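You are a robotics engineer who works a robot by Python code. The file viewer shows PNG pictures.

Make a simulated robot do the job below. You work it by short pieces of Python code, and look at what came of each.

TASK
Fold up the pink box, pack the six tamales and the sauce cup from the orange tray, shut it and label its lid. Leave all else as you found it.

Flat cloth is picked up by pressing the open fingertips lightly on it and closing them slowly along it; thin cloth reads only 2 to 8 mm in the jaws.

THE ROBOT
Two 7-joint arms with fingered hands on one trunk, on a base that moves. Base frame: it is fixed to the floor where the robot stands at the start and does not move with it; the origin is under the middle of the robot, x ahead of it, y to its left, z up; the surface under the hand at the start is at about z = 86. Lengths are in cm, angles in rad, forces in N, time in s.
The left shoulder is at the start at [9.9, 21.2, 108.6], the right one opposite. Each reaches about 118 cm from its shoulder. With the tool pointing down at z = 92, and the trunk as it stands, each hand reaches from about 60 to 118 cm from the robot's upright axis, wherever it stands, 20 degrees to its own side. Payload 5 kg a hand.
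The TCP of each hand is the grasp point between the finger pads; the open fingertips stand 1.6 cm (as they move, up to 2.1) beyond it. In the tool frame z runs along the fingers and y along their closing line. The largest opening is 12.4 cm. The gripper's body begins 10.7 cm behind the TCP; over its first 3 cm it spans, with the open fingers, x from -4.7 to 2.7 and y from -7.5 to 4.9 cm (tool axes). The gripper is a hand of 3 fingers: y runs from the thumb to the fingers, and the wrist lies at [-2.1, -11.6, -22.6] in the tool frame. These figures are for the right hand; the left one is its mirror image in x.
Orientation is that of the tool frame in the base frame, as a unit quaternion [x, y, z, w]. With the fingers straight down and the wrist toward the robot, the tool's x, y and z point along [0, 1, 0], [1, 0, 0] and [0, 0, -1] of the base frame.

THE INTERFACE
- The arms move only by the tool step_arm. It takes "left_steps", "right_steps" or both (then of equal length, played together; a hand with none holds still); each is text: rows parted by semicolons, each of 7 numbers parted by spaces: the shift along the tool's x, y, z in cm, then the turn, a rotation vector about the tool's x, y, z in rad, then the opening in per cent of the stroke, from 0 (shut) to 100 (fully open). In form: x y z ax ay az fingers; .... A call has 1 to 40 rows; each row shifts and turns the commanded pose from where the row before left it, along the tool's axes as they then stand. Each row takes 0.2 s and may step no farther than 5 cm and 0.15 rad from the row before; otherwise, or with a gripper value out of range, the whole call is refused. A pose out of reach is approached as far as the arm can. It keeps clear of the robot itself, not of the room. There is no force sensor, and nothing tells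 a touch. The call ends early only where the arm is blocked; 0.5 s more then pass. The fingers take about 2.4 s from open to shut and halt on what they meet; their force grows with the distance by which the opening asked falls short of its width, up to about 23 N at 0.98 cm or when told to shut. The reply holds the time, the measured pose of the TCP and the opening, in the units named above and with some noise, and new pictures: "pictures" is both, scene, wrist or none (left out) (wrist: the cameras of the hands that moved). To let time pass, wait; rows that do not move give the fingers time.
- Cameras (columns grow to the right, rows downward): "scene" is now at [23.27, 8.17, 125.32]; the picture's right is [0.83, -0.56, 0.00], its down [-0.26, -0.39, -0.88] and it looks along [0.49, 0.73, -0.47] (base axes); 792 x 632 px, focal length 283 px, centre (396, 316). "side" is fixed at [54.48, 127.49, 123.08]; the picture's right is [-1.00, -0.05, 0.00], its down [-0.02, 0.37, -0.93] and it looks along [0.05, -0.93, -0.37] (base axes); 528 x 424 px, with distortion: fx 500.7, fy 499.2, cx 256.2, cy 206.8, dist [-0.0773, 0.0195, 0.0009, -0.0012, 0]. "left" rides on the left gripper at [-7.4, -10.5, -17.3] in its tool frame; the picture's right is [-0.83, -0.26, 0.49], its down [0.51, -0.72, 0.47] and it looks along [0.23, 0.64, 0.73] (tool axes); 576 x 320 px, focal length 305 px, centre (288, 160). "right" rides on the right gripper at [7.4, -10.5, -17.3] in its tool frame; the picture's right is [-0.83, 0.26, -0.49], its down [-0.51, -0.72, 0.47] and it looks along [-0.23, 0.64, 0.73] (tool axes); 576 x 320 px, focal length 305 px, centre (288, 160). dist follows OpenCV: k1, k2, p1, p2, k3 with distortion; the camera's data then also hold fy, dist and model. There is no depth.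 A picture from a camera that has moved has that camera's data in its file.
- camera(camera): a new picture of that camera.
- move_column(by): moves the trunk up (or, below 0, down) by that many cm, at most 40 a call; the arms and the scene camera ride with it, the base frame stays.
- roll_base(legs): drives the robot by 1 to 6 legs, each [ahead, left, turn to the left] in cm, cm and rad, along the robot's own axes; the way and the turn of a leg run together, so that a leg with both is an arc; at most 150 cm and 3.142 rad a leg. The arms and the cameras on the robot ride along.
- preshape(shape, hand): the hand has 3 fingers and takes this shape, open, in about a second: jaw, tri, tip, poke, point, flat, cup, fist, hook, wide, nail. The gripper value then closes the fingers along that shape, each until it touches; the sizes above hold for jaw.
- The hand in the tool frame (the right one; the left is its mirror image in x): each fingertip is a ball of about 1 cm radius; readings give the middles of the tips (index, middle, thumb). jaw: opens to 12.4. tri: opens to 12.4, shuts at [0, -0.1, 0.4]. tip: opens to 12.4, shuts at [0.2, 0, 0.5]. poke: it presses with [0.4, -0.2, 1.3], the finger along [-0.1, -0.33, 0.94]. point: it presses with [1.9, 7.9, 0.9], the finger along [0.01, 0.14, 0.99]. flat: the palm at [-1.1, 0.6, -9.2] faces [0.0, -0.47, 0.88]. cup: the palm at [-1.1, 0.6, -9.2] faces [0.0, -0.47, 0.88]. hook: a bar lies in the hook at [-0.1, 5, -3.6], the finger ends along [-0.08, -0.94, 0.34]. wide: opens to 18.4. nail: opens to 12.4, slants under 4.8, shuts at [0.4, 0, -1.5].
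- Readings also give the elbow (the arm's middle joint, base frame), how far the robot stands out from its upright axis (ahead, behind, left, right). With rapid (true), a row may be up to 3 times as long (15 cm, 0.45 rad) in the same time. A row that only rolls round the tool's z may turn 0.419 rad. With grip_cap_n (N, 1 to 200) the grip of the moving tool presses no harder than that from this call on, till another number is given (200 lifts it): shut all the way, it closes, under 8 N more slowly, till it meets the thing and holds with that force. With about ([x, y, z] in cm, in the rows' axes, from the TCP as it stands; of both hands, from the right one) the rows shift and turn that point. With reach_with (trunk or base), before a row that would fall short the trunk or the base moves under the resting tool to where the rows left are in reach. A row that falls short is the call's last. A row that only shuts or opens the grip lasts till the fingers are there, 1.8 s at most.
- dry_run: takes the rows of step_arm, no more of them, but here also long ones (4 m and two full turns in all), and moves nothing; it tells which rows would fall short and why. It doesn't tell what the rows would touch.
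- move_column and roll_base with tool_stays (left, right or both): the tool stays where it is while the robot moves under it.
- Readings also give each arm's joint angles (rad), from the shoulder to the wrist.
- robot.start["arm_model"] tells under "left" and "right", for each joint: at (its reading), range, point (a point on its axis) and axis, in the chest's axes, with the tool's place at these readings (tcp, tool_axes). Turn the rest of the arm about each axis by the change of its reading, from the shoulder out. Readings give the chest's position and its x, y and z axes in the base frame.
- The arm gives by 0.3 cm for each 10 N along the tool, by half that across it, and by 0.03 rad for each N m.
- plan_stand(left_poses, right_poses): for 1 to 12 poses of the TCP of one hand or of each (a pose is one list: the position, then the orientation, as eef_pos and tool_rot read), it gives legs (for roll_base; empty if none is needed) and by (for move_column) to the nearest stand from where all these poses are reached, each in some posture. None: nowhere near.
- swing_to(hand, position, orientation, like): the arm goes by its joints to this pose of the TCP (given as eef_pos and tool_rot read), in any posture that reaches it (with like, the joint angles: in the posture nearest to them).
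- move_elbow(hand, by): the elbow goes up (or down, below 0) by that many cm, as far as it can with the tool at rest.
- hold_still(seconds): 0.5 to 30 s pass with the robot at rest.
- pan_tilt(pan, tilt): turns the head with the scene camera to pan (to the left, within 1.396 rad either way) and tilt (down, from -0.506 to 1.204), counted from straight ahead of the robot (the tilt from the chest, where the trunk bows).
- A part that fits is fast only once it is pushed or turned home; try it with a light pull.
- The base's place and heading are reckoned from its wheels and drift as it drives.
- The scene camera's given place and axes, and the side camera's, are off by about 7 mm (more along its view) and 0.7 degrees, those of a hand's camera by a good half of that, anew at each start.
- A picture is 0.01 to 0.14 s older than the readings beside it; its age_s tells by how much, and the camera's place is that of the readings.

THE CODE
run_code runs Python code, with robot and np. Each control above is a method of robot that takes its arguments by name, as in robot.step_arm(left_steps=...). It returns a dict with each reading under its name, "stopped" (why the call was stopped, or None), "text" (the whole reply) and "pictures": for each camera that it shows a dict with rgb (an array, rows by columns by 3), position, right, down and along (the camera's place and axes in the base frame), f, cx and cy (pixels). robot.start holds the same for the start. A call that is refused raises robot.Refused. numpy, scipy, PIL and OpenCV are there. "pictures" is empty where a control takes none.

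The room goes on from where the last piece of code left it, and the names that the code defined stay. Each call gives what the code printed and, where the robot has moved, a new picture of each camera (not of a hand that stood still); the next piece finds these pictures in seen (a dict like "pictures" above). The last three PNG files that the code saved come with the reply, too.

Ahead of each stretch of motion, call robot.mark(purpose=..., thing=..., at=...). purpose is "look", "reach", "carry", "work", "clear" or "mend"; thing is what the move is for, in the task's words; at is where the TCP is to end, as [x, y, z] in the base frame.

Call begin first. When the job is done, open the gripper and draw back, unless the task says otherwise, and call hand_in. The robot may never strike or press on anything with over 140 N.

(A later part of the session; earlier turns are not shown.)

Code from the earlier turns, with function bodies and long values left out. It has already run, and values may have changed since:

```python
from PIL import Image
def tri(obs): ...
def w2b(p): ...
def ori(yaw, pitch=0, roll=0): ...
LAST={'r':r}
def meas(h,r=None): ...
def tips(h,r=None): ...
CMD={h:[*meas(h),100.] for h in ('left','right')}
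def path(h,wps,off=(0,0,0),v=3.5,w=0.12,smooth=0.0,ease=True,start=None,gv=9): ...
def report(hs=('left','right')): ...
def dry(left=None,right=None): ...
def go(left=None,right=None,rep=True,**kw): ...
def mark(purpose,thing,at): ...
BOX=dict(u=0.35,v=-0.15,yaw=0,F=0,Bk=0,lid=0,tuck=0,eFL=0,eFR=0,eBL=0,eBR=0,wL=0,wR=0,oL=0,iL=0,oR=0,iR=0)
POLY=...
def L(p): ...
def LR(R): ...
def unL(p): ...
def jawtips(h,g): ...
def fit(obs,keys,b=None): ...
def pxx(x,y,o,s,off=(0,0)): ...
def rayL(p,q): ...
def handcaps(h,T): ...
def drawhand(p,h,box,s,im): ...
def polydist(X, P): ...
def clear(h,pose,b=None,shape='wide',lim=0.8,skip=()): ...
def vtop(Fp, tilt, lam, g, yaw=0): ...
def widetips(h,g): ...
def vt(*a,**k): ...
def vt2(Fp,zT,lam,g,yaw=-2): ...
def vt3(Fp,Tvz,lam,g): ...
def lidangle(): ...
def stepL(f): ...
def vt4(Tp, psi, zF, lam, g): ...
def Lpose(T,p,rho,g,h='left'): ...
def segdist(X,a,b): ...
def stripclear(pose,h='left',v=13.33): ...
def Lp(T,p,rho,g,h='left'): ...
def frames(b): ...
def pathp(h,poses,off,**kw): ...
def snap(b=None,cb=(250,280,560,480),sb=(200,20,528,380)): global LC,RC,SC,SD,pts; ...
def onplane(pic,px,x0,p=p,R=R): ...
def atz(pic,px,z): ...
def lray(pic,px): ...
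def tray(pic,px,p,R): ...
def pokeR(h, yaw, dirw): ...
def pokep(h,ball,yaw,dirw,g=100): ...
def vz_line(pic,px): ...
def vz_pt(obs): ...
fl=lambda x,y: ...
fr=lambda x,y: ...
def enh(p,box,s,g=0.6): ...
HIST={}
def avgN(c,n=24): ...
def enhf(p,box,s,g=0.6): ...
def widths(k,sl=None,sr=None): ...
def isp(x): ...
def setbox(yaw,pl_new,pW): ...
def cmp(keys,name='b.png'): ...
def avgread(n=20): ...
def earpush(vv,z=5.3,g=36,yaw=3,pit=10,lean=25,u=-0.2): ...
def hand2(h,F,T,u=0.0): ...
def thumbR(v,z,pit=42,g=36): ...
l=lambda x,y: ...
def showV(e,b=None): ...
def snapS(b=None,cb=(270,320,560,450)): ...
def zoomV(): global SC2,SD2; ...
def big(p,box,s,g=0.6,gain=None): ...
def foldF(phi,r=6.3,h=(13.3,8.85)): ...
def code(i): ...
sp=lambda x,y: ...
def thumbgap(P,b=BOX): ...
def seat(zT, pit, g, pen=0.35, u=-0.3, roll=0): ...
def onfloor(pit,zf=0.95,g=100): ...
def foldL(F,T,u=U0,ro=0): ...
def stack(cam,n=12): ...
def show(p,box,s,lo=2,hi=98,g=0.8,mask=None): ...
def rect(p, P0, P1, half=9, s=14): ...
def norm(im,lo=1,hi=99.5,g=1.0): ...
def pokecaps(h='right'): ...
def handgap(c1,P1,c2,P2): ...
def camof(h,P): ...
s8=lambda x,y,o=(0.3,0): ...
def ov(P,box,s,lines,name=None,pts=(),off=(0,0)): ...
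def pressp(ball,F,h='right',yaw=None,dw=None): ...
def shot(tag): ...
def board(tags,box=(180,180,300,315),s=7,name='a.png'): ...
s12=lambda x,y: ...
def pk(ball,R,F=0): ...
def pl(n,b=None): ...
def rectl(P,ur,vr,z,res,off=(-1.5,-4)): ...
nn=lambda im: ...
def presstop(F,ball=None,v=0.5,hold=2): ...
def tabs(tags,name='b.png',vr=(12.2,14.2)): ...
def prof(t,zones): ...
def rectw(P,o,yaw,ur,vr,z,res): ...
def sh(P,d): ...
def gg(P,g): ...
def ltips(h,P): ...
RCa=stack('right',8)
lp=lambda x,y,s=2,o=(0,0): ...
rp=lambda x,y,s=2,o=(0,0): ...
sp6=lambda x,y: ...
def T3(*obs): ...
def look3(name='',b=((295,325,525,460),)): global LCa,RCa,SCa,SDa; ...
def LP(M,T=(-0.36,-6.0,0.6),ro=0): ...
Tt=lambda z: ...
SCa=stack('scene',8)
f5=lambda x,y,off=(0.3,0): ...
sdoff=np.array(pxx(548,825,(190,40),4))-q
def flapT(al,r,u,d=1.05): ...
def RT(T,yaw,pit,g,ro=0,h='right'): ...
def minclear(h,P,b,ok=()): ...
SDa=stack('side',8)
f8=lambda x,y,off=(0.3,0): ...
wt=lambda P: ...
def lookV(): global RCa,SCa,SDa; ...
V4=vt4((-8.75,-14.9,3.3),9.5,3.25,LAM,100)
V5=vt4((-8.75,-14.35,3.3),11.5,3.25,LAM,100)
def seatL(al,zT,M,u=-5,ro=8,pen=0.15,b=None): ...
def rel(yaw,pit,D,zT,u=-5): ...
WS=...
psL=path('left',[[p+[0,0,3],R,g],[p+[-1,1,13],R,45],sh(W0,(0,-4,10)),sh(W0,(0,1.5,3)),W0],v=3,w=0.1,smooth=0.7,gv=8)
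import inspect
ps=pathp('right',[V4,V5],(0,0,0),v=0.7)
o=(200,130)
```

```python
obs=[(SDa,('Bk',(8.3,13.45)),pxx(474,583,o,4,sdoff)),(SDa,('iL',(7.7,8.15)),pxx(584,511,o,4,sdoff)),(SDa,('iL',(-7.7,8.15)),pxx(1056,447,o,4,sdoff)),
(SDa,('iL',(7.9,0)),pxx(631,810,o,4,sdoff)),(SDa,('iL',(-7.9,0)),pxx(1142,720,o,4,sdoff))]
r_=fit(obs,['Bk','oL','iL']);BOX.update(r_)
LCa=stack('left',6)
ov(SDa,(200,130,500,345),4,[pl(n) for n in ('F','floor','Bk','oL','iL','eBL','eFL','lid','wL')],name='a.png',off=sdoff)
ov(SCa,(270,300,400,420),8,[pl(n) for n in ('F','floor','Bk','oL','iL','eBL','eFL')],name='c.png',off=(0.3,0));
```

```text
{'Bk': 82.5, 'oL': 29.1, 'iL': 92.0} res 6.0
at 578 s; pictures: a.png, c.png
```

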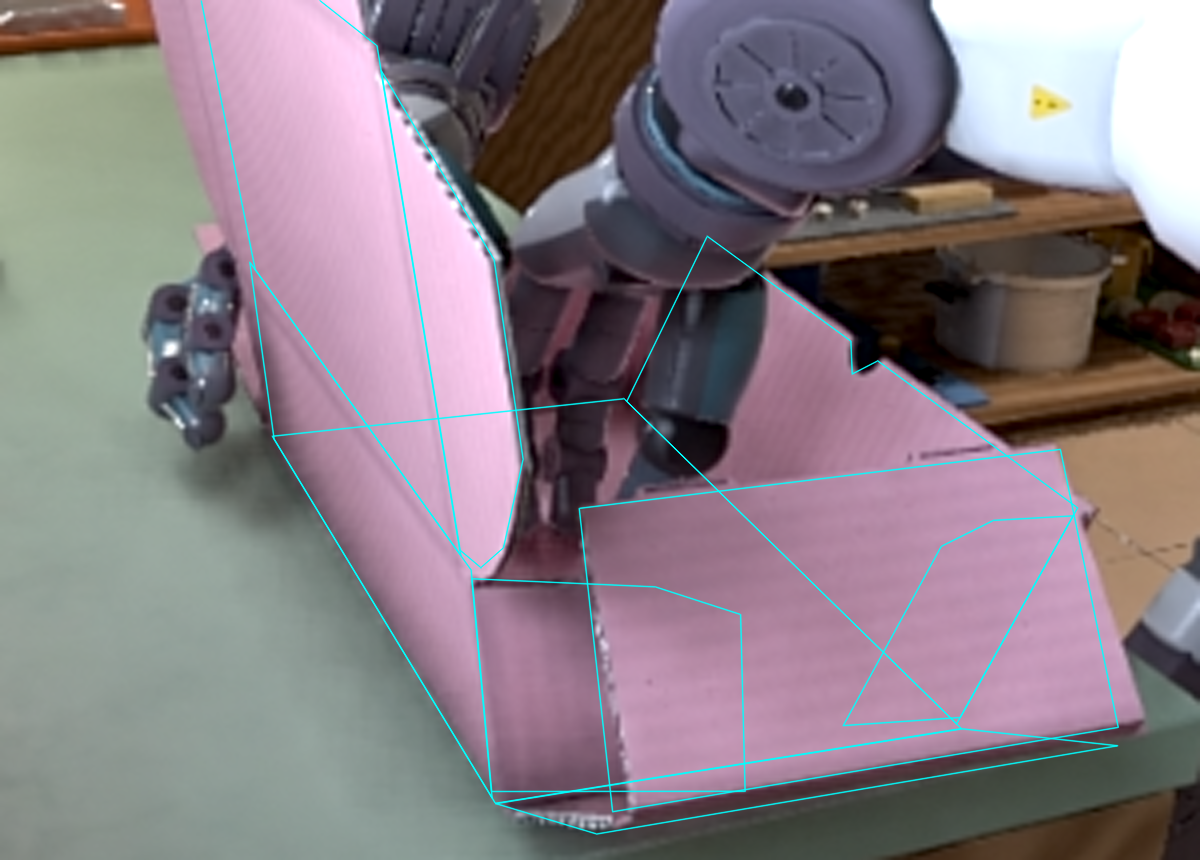

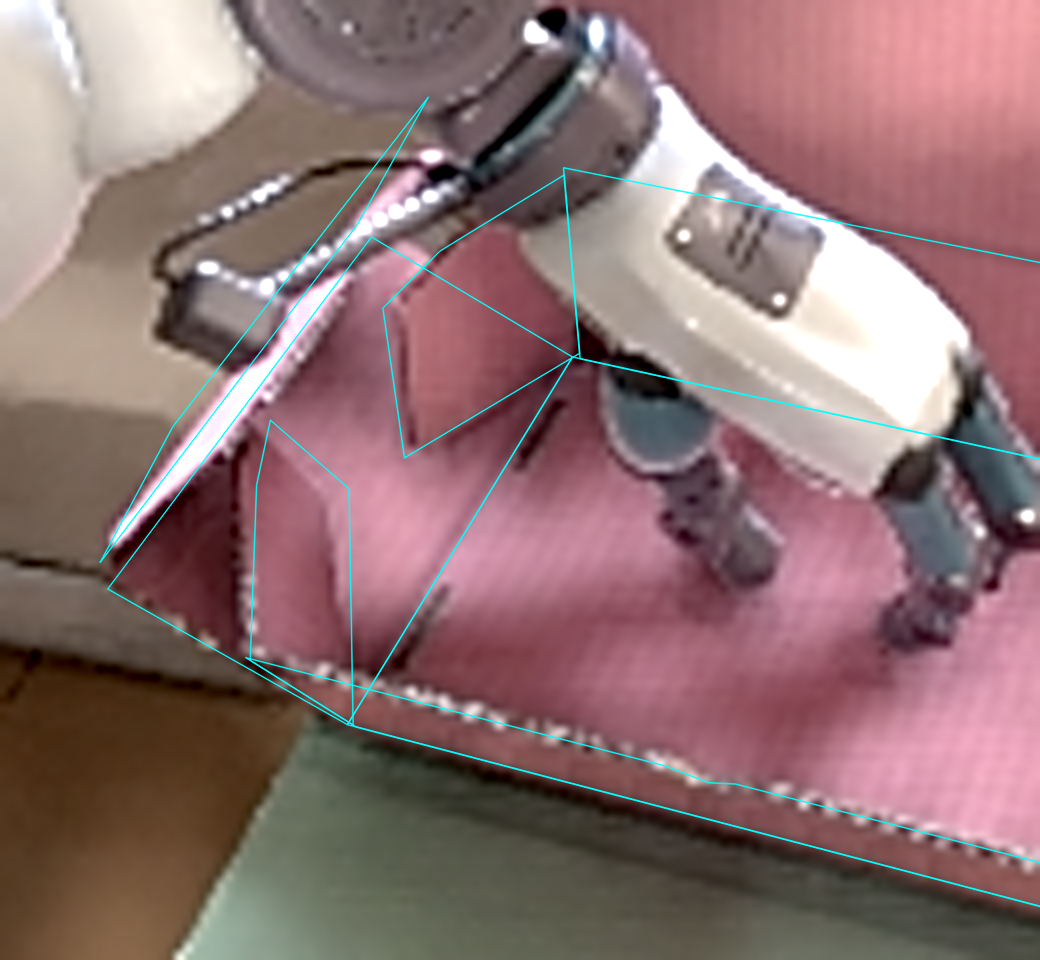

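```python
BOX.update(eBL=70,eFR=85)
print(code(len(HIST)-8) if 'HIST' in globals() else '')
for P in psL[::2]+[psL[-1]]: print(ltips('left',P),round(P[2]),minclear('left',P,BOX,ok=()))
for P,b in WS[:2]: print(ltips('left',P),clear('left',P,BOX,shape='jaw',lim=1.5))
```

```text
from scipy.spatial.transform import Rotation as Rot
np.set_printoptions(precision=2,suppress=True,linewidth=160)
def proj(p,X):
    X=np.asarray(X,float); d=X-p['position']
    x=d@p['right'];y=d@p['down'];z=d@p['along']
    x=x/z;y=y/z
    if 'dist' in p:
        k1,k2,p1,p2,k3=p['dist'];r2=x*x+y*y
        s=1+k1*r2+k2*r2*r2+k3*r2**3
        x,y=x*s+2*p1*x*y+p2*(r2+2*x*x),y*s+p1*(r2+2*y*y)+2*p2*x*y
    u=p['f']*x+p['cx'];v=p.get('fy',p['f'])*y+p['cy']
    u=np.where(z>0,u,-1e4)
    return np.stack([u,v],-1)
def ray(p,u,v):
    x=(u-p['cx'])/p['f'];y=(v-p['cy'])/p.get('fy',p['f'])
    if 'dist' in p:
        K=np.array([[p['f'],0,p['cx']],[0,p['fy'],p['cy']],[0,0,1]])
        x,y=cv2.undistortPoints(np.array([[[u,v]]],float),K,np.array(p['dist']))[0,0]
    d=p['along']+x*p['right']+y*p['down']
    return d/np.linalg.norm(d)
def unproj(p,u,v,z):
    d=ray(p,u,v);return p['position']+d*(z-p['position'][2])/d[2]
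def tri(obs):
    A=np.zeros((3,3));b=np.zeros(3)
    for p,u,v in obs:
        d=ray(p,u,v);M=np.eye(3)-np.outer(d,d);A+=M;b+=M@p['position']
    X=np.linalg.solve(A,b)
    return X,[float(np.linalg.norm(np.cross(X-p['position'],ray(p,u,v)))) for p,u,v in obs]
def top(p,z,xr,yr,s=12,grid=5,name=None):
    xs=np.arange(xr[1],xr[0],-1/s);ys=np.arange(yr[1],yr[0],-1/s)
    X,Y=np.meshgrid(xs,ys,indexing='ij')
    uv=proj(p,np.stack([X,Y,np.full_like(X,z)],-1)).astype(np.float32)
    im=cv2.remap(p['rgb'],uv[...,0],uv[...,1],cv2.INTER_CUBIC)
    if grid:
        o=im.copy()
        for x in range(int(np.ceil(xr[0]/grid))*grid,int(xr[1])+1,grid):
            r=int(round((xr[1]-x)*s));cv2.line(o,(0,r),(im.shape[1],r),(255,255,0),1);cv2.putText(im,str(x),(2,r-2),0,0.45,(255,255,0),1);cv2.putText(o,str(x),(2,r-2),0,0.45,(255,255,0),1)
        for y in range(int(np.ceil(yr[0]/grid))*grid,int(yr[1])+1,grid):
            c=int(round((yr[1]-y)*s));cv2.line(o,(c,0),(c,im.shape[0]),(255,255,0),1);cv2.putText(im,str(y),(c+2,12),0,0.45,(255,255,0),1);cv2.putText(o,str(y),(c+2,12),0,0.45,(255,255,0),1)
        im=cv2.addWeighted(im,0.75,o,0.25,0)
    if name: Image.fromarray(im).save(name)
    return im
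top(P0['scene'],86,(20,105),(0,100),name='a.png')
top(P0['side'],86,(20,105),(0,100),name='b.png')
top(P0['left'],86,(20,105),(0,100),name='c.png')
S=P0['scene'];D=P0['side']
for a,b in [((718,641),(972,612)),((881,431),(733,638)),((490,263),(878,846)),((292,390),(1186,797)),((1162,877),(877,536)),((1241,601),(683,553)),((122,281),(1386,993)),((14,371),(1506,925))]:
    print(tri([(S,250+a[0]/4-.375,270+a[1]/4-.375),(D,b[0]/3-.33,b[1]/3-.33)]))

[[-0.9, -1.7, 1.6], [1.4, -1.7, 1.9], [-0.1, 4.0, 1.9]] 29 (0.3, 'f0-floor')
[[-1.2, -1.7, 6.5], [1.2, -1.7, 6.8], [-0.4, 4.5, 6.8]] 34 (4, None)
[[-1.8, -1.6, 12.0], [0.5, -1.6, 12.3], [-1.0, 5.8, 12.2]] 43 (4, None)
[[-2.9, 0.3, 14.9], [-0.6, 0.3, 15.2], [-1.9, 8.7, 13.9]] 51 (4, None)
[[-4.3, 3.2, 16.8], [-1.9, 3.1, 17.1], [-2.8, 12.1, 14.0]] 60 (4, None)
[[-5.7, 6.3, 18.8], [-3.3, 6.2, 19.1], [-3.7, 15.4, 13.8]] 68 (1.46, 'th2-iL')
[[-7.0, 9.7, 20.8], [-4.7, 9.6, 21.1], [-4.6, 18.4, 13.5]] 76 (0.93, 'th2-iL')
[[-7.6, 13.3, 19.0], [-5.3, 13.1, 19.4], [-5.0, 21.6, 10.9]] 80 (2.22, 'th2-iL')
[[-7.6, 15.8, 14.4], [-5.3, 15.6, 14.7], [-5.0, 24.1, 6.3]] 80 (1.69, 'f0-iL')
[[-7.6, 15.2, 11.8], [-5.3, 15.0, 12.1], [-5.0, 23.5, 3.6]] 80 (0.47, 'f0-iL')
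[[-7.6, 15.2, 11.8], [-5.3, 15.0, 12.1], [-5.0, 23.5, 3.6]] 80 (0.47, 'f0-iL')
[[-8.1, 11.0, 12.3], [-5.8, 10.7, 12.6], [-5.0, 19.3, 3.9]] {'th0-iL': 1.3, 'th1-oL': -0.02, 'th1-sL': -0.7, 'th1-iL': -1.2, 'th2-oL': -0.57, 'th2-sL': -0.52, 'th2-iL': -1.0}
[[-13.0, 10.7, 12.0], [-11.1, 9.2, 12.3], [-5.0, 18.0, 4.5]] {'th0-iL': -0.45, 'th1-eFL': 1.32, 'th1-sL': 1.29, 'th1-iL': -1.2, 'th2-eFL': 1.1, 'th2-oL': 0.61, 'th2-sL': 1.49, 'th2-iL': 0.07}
at 578 s; pictures: none, as the robot has not moved
```

```python
def t2(sc,sd,so=(270,300),ss=8,do=(200,130),ds=4):
    a=pxx(*sc,so,ss,(0.3,0));b=pxx(*sd,do,ds,sdoff)
    X,e=tri([(SCa,*a),(SDa,*b)]);return unL(w2b(X)).round(2),np.round(e,2)
print(t2((108,552),(1142,720)));print(t2((432,155),(584,511)));print(t2((247,662),(1092,510)))
print([np.round(x,2) for x in pl('iL')])
Image.fromarray(show(SCa,(270,300,350,390),12,hi=99)).save('c.png')
```

```text
(array([-8.07, 21.25,  5.36]), array([0.46, 0.46]))
(array([ 6.51, 16.05, 11.  ]), array([0.49, 0.49]))
(array([-11.74,  13.48,   7.73]), array([0.22, 0.22]))
[array([-7.9 , 21.22,  5.  ]), array([ 7.9 , 21.22,  5.  ]), array([ 7.6 , 17.02, 11.98]), array([-7.6 , 17.02, 11.98]), array([-7.9 , 21.22,  5.  ])]
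at 578 s; pictures: c.png
```

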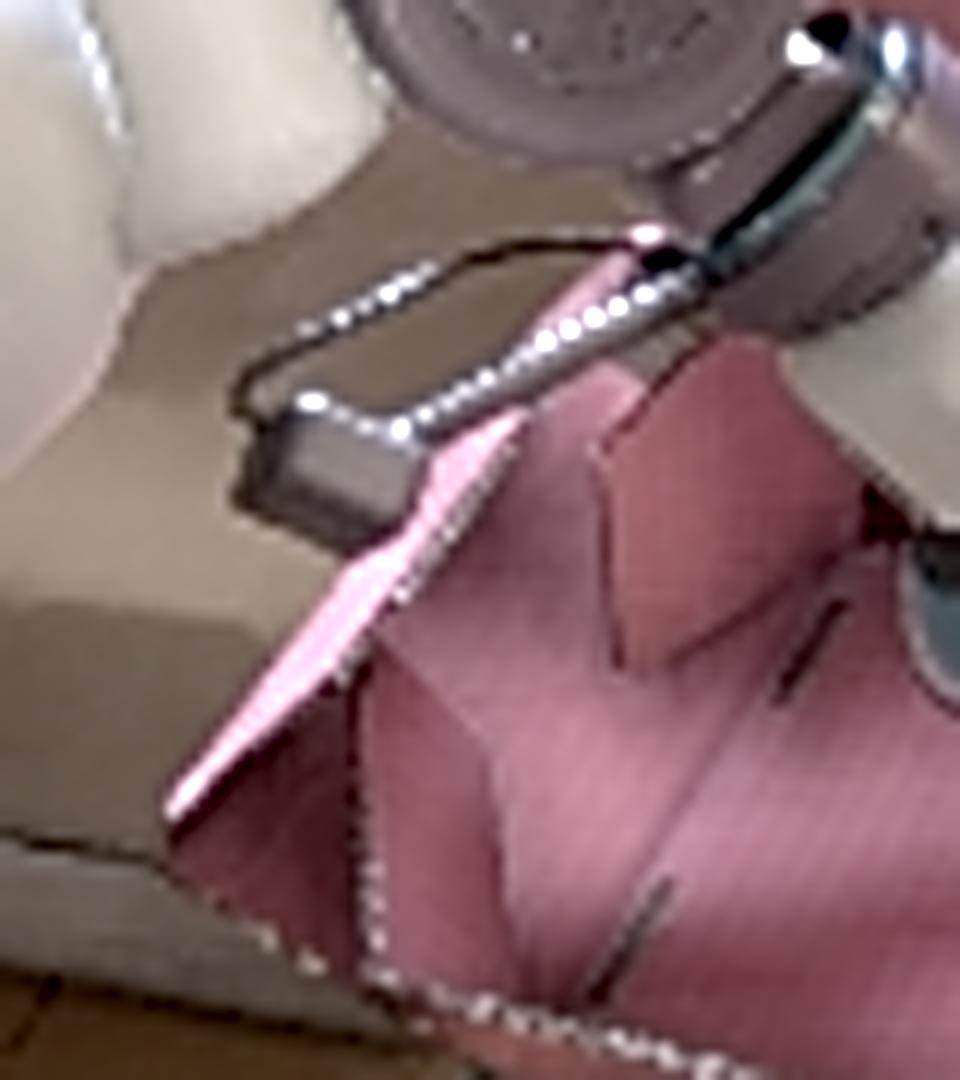

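```python
BOX.update(oL=30,iL=103)
W0=LP(rel(-92,50,13.2,3.2)(23.7),(-5,23.7,3.2),8)
p,R,g=CMD['left']
psL=path('left',[[p+[0,0,3],R,g],[p+[-1,1,14],R,45],sh(W0,(0,-4,10.5)),sh(W0,(0,1.5,4))],v=3,w=0.1,smooth=0.7,gv=8)
print([minclear('left',P,BOX) for P in psL[2:]],ltips('left',W0),minclear('left',W0,BOX))
dry(left=psL+path('left',[W0],start=psL[-1]))
mark('reach','pink box left side wall',psL[-1][0])
go(left=psL)
lookV()
```

```text
[(4, None), (4, None), (4, None), (4, None), (4, None), (4, None), (4, None), (3.44, 'th2-iL'), (2.53, 'th2-iL'), (2.1, 'th2-iL'), (2.26, 'th2-iL'), (2.84, 'th2-iL'), (3.26, 'th2-iL'), (3.52, 'th2-iL'), (3.43, 'th2-iL'), (3.35, 'th2-iL'), (3.49, 'th2-iL')] [[-7.6, 15.3, 13.0], [-5.3, 15.2, 13.3], [-5.0, 23.7, 3.2]] (0.81, 'f0-iL')
left 23 every row is in reach
left fingertips at the last pose, as now bent (base frame): [[33.8, 75.0, 96.3], [36.0, 75.5, 96.5], [34.2, 79.0, 92.1]]
left tcp [-4.56 34.22 12.66] err [0.22 0.07 0.19] rot err [-0.15  0.01 -0.15] w 11.28 elbow [-45.  58.  23.] q [ 0.8   1.11 -0.45  1.42  2.68 -1.6  -1.78]
   tips [[-6.46, 29.87, 17.15], [-4.1, 29.7, 17.49], [-3.38, 38.13, 7.31]]
L [[-7.47, 16.98, 17.15], [-5.09, 16.89, 17.49], [-4.69, 25.34, 7.31]] R [[11.19, -10.08, 4.29], [11.44, -11.22, 2.33], [-8.65, -14.42, 3.38]] 18.31
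at 583 s; pictures: scene, left, side, c.png, b.png, a.png
```

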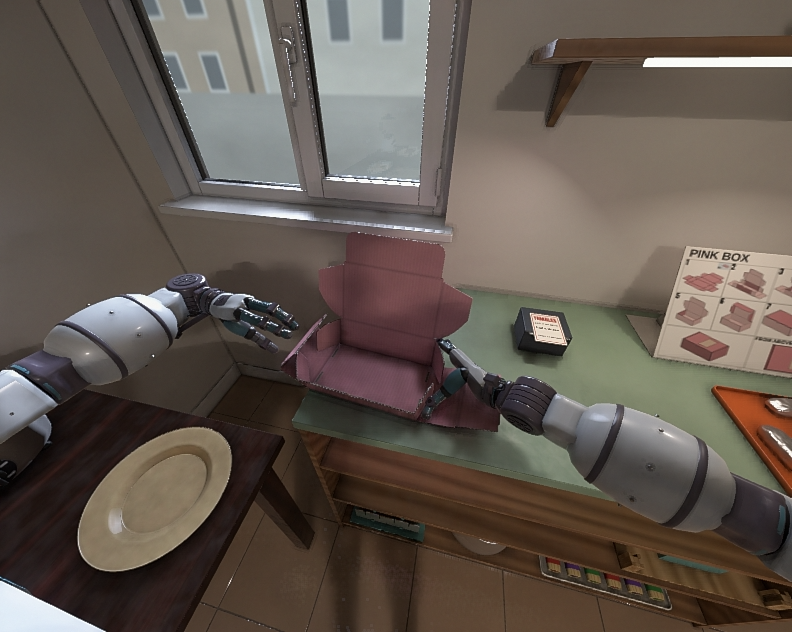

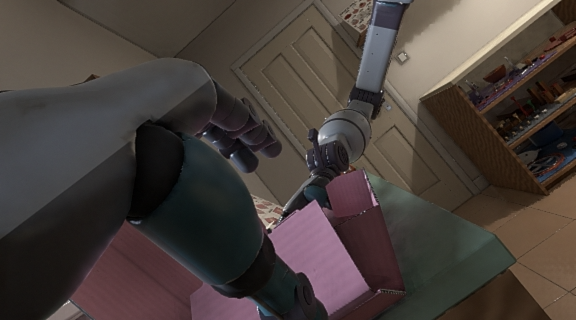

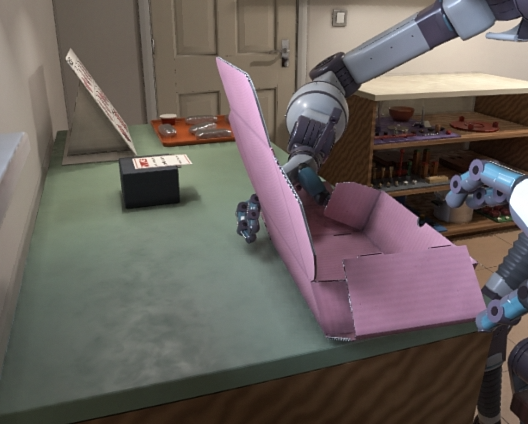

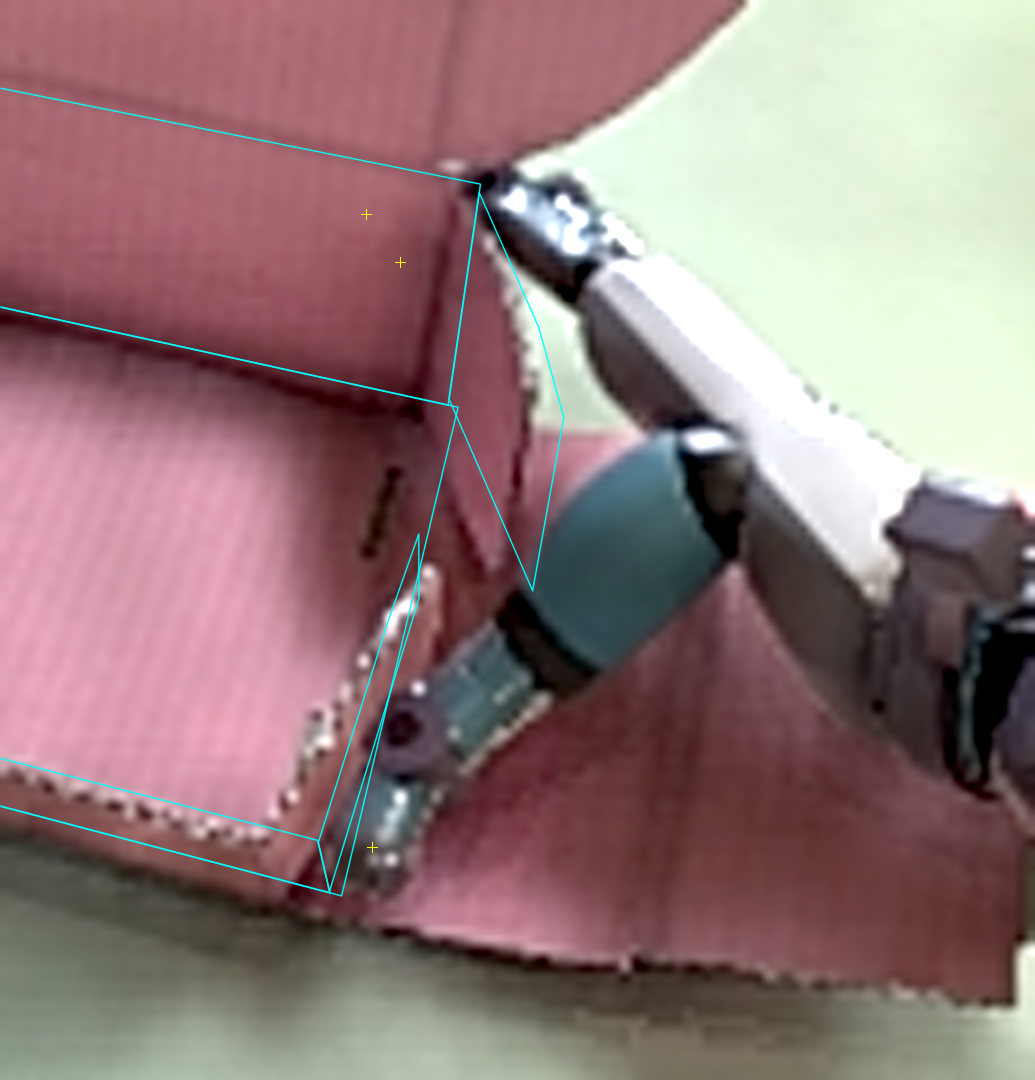

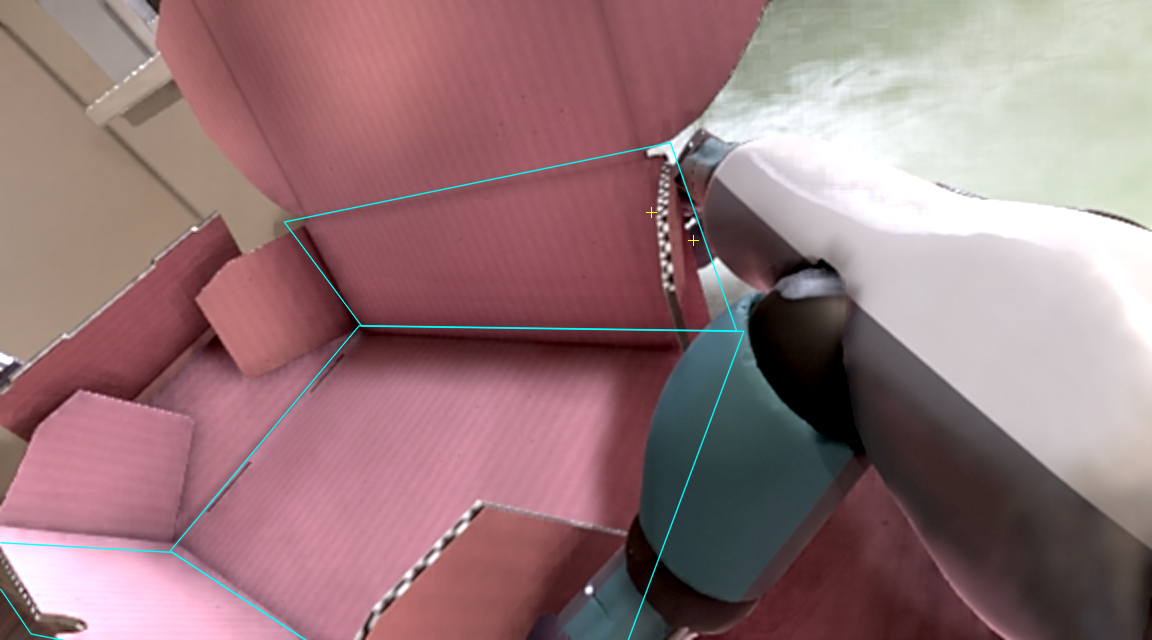

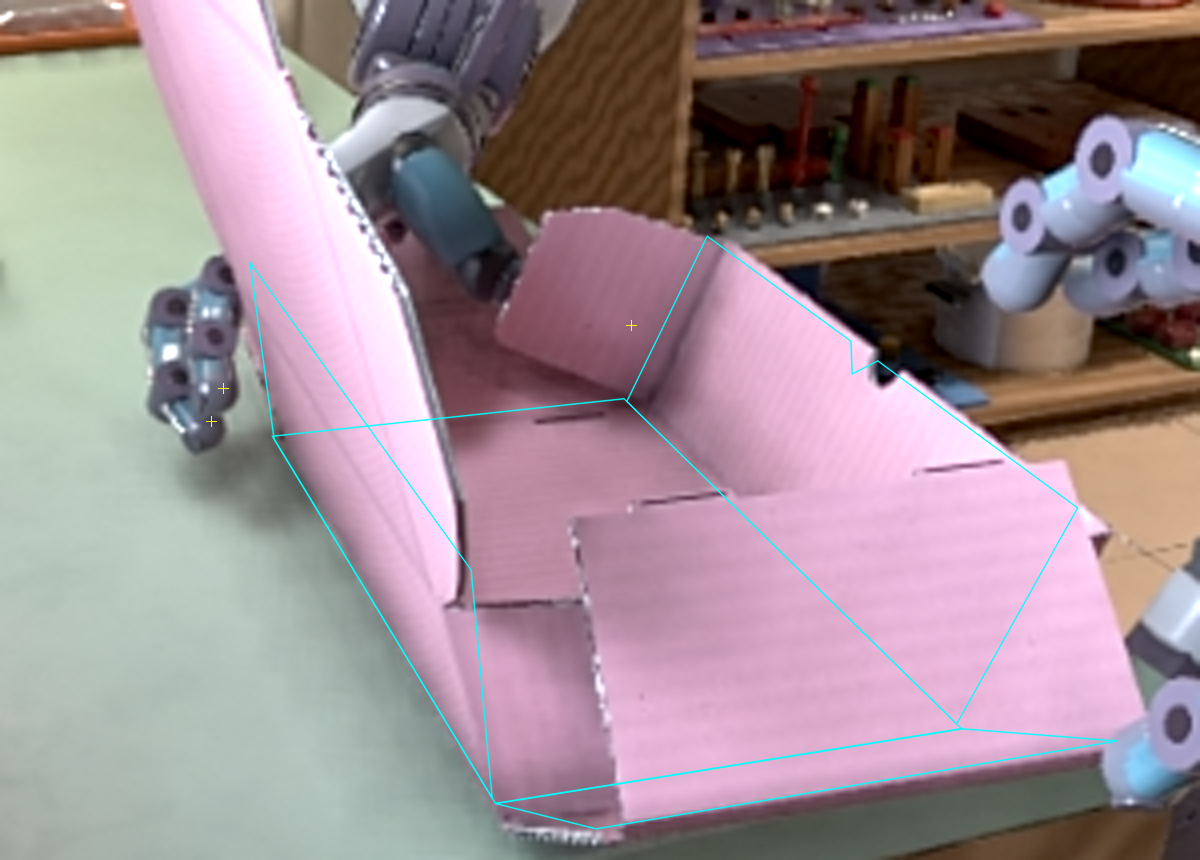

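```python
o=(200,130);os_=(385,320)
obs=[(SDa,('Bk',(8.3,13.45)),pxx(446,606,o,4,sdoff)),(SDa,('floor',(8.2,13.75)),pxx(500,824,o,4,sdoff)),(SDa,('F',(-8.3,13.45)),pxx(1106,533,o,4,sdoff)),
(SDa,('F',(-8.3,-13.45)),pxx(725,243,o,4,sdoff)),(SDa,('floor',(-8.2,-13.45)),pxx(646,402,o,4,sdoff)),
(SCa,('floor',(8.2,-13.45)),pxx(415,412,os_,9,(0.3,0))),(SCa,('F',(-8.3,-13.45)),pxx(268,830,os_,9,(0.3,0))),(SCa,('Bk',(8.3,-13.45)),pxx(465,172,os_,9,(0.3,0)))]
BOX.update(fit(obs,['u','v','yaw','F','Bk']))
LCa=stack('left',6)
ov(SDa,(200,130,500,345),4,[pl(n) for n in ('F','floor','Bk','oL','iL','eBL','eFL','lid','wL')],name='a.png',off=sdoff)
ov(SCa,(270,300,460,440),6,[pl(n) for n in ('F','floor','Bk','oL','iL','eBL','eFL','eFR','eBR')],name='c.png',off=(0.3,0));
ov(LCa,(150,140,450,320),4,[pl(n) for n in ('F','floor','oL','iL','eFL')],name='b.png',off=(-9,-10));
print([unL(t).round(2) for t in tips('right')])
```

```text
{'u': 0.3, 'v': 13.8, 'yaw': -2.9, 'F': 66.4, 'Bk': 74.7} res 2.4
[array([ 11.44, -11.07,   4.29]), array([ 11.71, -12.2 ,   2.33]), array([ -8.33, -15.67,   3.38])]
at 583 s; pictures: a.png, c.png, b.png
```

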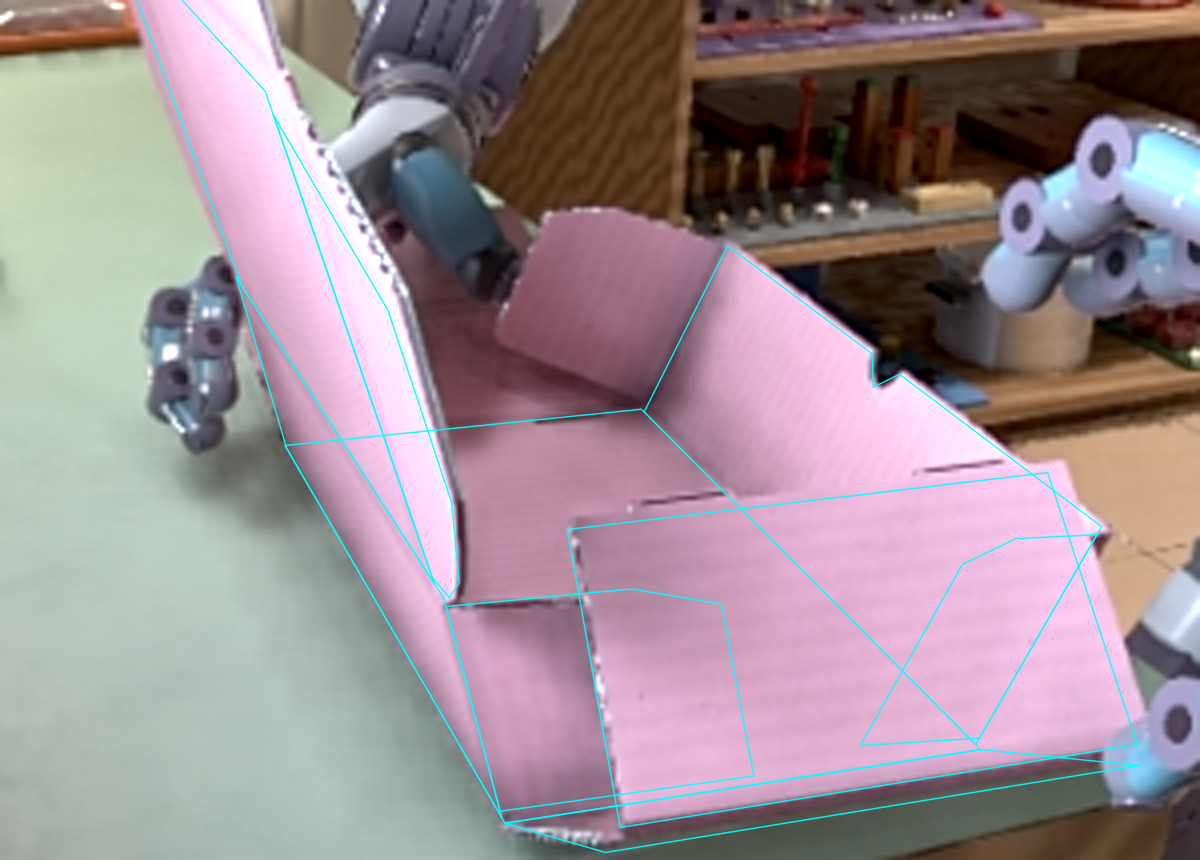

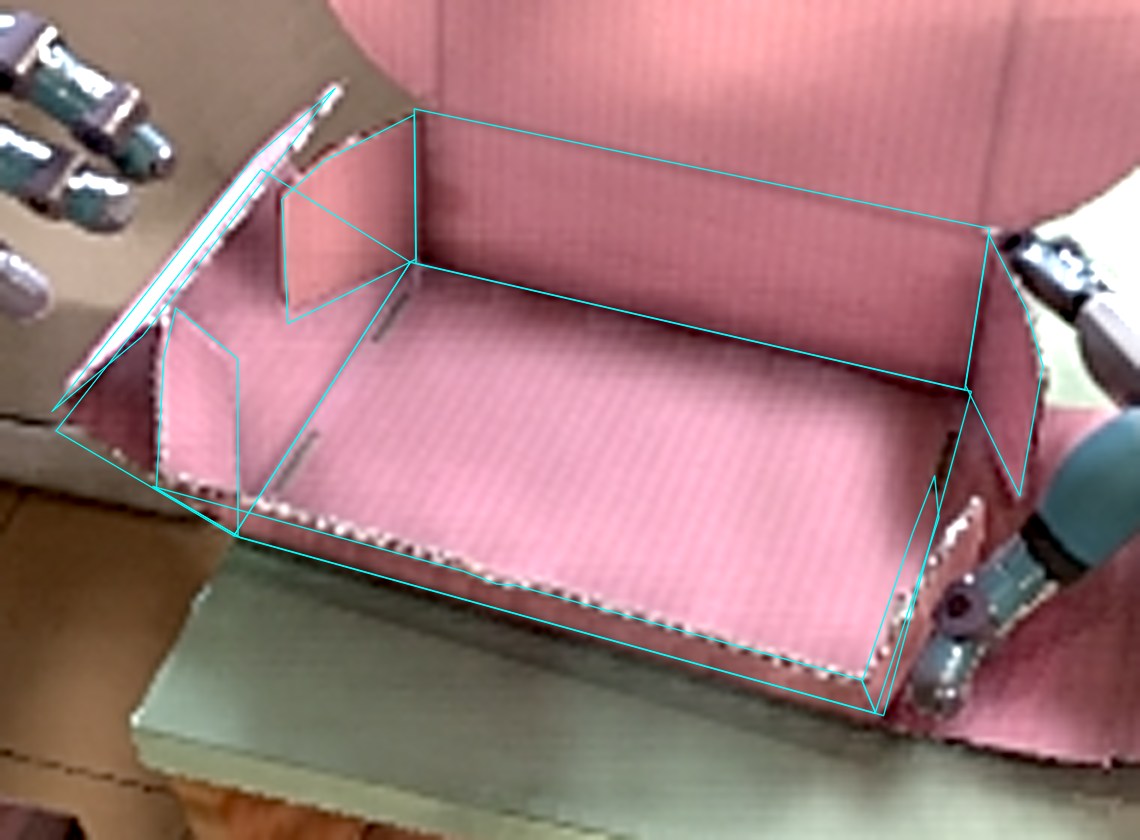

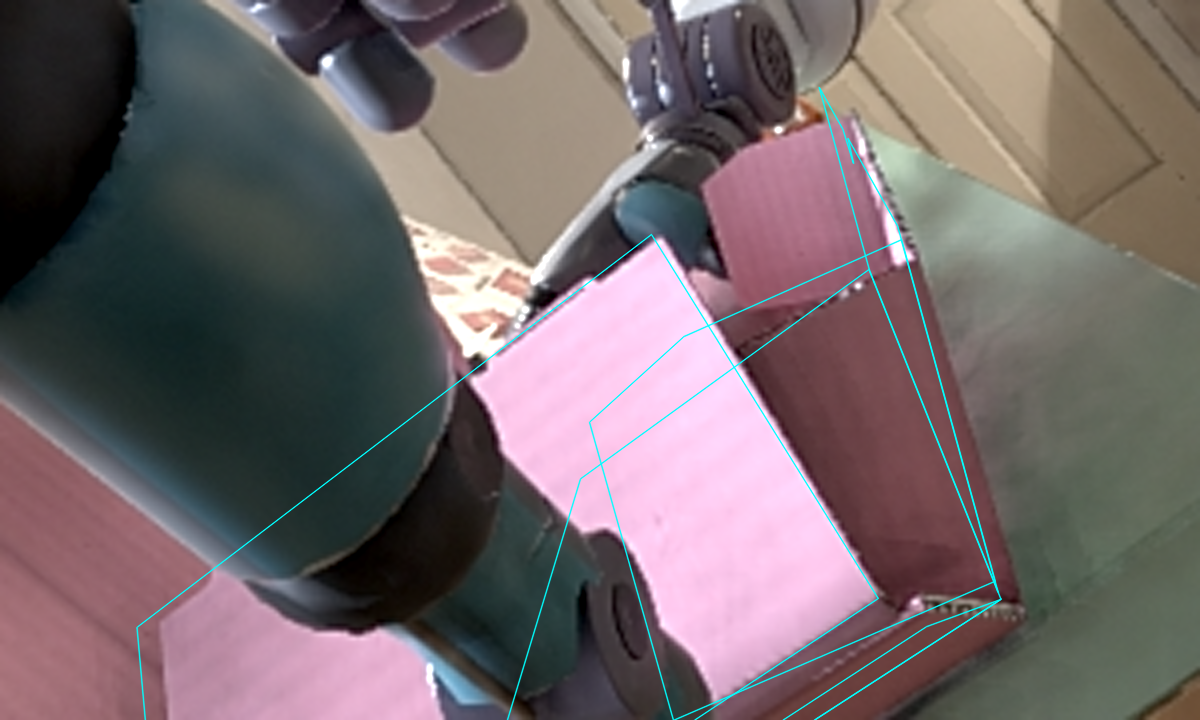

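```python
BOX.update(oL=35,iL=97,eFR=72)
def seatL(al,zT,M,u=-5,ro=8,pen=0.15,b=None,iL=100):
    b=dict(b or BOX,oL=al,iL=min(iL,180-al-8));v=24.
    for _ in range(40):
        P=LP(M(v) if callable(M) else M,(u,v,zT),ro);c=clear('left',P,b,shape='jaw',lim=6)
        d=min([x for k,x in c.items() if k.startswith('th') and k[-2:] in('oL','sL','iL')]+[5.])-0.15+pen
        if abs(d)<0.02: break
        v-=0.8*d
    return P,b
W0=LP(rel(-92,48,13.2,3.9)(23.0),(-5,23.0,3.9),8)
A0,b0=seatL(36,3.9,rel(-93,46,13.2,3.9));A1,b1=seatL(48,4.4,rel(-100,42,13.2,4.4));A2,b2=seatL(60,4.8,rel(-120,36,13.4,4.8))
for P,b in ((W0,BOX),(A0,b0),(A1,b1),(A2,b2)): print(ltips('left',P),round(P[2]),clear('left',P,b,shape='jaw',lim=1.2))
A1=sh(A1,(0,-0.4,0));A2=sh(A2,(0,-0.8,0))
ps=path('left',[W0,A0,A1,A2],v=1.2,w=0.08,smooth=0.5);print(len(ps));dry(left=ps)
```

```text
[[-7.7, 14.3, 13.4], [-5.3, 14.2, 13.7], [-5.0, 23.0, 3.9]] 89 {'f0-iL': 0.78, 'f1-iL': 1.12}
[[-7.8, 12.0, 13.1], [-5.5, 11.9, 13.4], [-5.0, 21.0, 3.9]] 89 {'th1-oL': 0.82, 'th1-sL': 0.62, 'th1-iL': 0.69, 'th2-oL': 0.02, 'th2-sL': 0.04, 'th2-iL': 0.67}
[[-9.0, 10.1, 12.9], [-6.7, 9.6, 13.2], [-5.0, 19.3, 4.4]] 89 {'th1-oL': 0.03, 'th1-sL': 0.01, 'th1-iL': 0.54, 'th2-oL': 0.03, 'th2-sL': 0.06, 'th2-iL': 0.76}
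[[-12.4, 10.0, 12.4], [-10.4, 8.7, 12.7], [-5.0, 18.0, 4.8]] 91 {'th1-oL': 0.01, 'th1-sL': 0.03, 'th1-iL': 0.68, 'th2-eFL': 1.11, 'th2-oL': 0.21, 'th2-sL': 0.27, 'th2-iL': 1.02}
14
left 14 every row is in reach
left fingertips at the last pose, as now bent (base frame): [[30.8, 66.6, 98.4], [33.1, 65.9, 98.7], [35.8, 76.3, 90.9]]
at 583 s; pictures: scene, side
```

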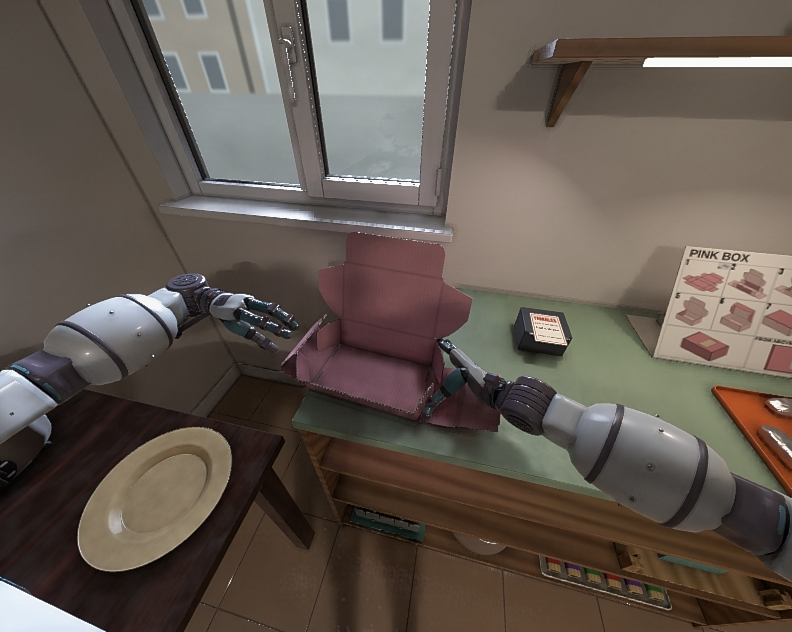

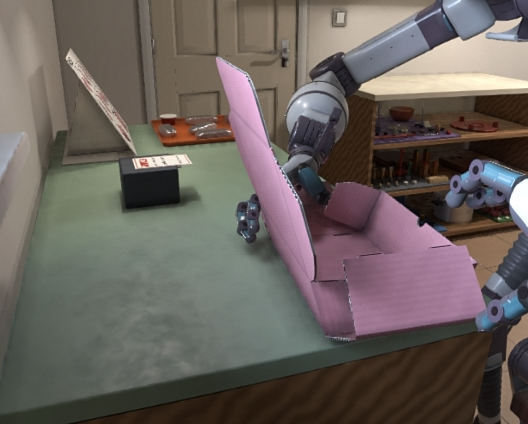

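```python
def lookA(lines=('F','floor','Bk','oL','iL','eBL','eFL')):
    global SCa,SDa,LCa,RCa
    SCa=stack('scene',8);SDa=stack('side',6);LCa=stack('left',6);RCa=stack('right',6)
    tp=[unL(t) for t in list(tips('left'))+list(tips('right'))]
    ov(SDa,(200,130,500,345),4,[pl(n) for n in lines if n[0]!='e'],name='a.png',off=sdoff)
    ov(SCa,(280,300,470,440),6,[pl(n) for n in lines],name='c.png',off=(0.3,0),pts=tp)
    ov(RCa,(0,0,576,320),2,[pl(n) for n in ('F','floor','Bk')],name='b.png',off=(-1.5,-4))
    print('L',[t.round(2).tolist() for t in tp[:3]],'R',[t.round(2).tolist() for t in tp[3:]],LAST['r']['left_gripper_width'],LAST['r']['right_gripper_width'])
mark('work','pink box left side wall',ps[-1][0])
go(left=ps)
BOX.update(oL=60,iL=100)
lookA()
```

```text
left tcp [-7.03 27.46  9.19] err [0.26 0.1  0.15] rot err [-0.01  0.05 -0.  ] w 11.16 elbow [-37.  53.  20.] q [ 1.02  0.93 -0.59  1.45  2.33 -1.93 -1.74]
   tips [[-11.43, 23.8, 12.56], [-9.48, 22.18, 12.83], [-3.45, 31.44, 5.04]]
L [[-12.22, 9.43, 12.56], [-10.19, 7.91, 12.83], [-4.64, 17.46, 5.04]] R [[11.58, -11.12, 4.46], [11.72, -12.26, 2.32], [-8.41, -15.71, 3.43]] 11.16 18.41
at 586 s; pictures: scene, left, side, a.png, c.png, b.png
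```

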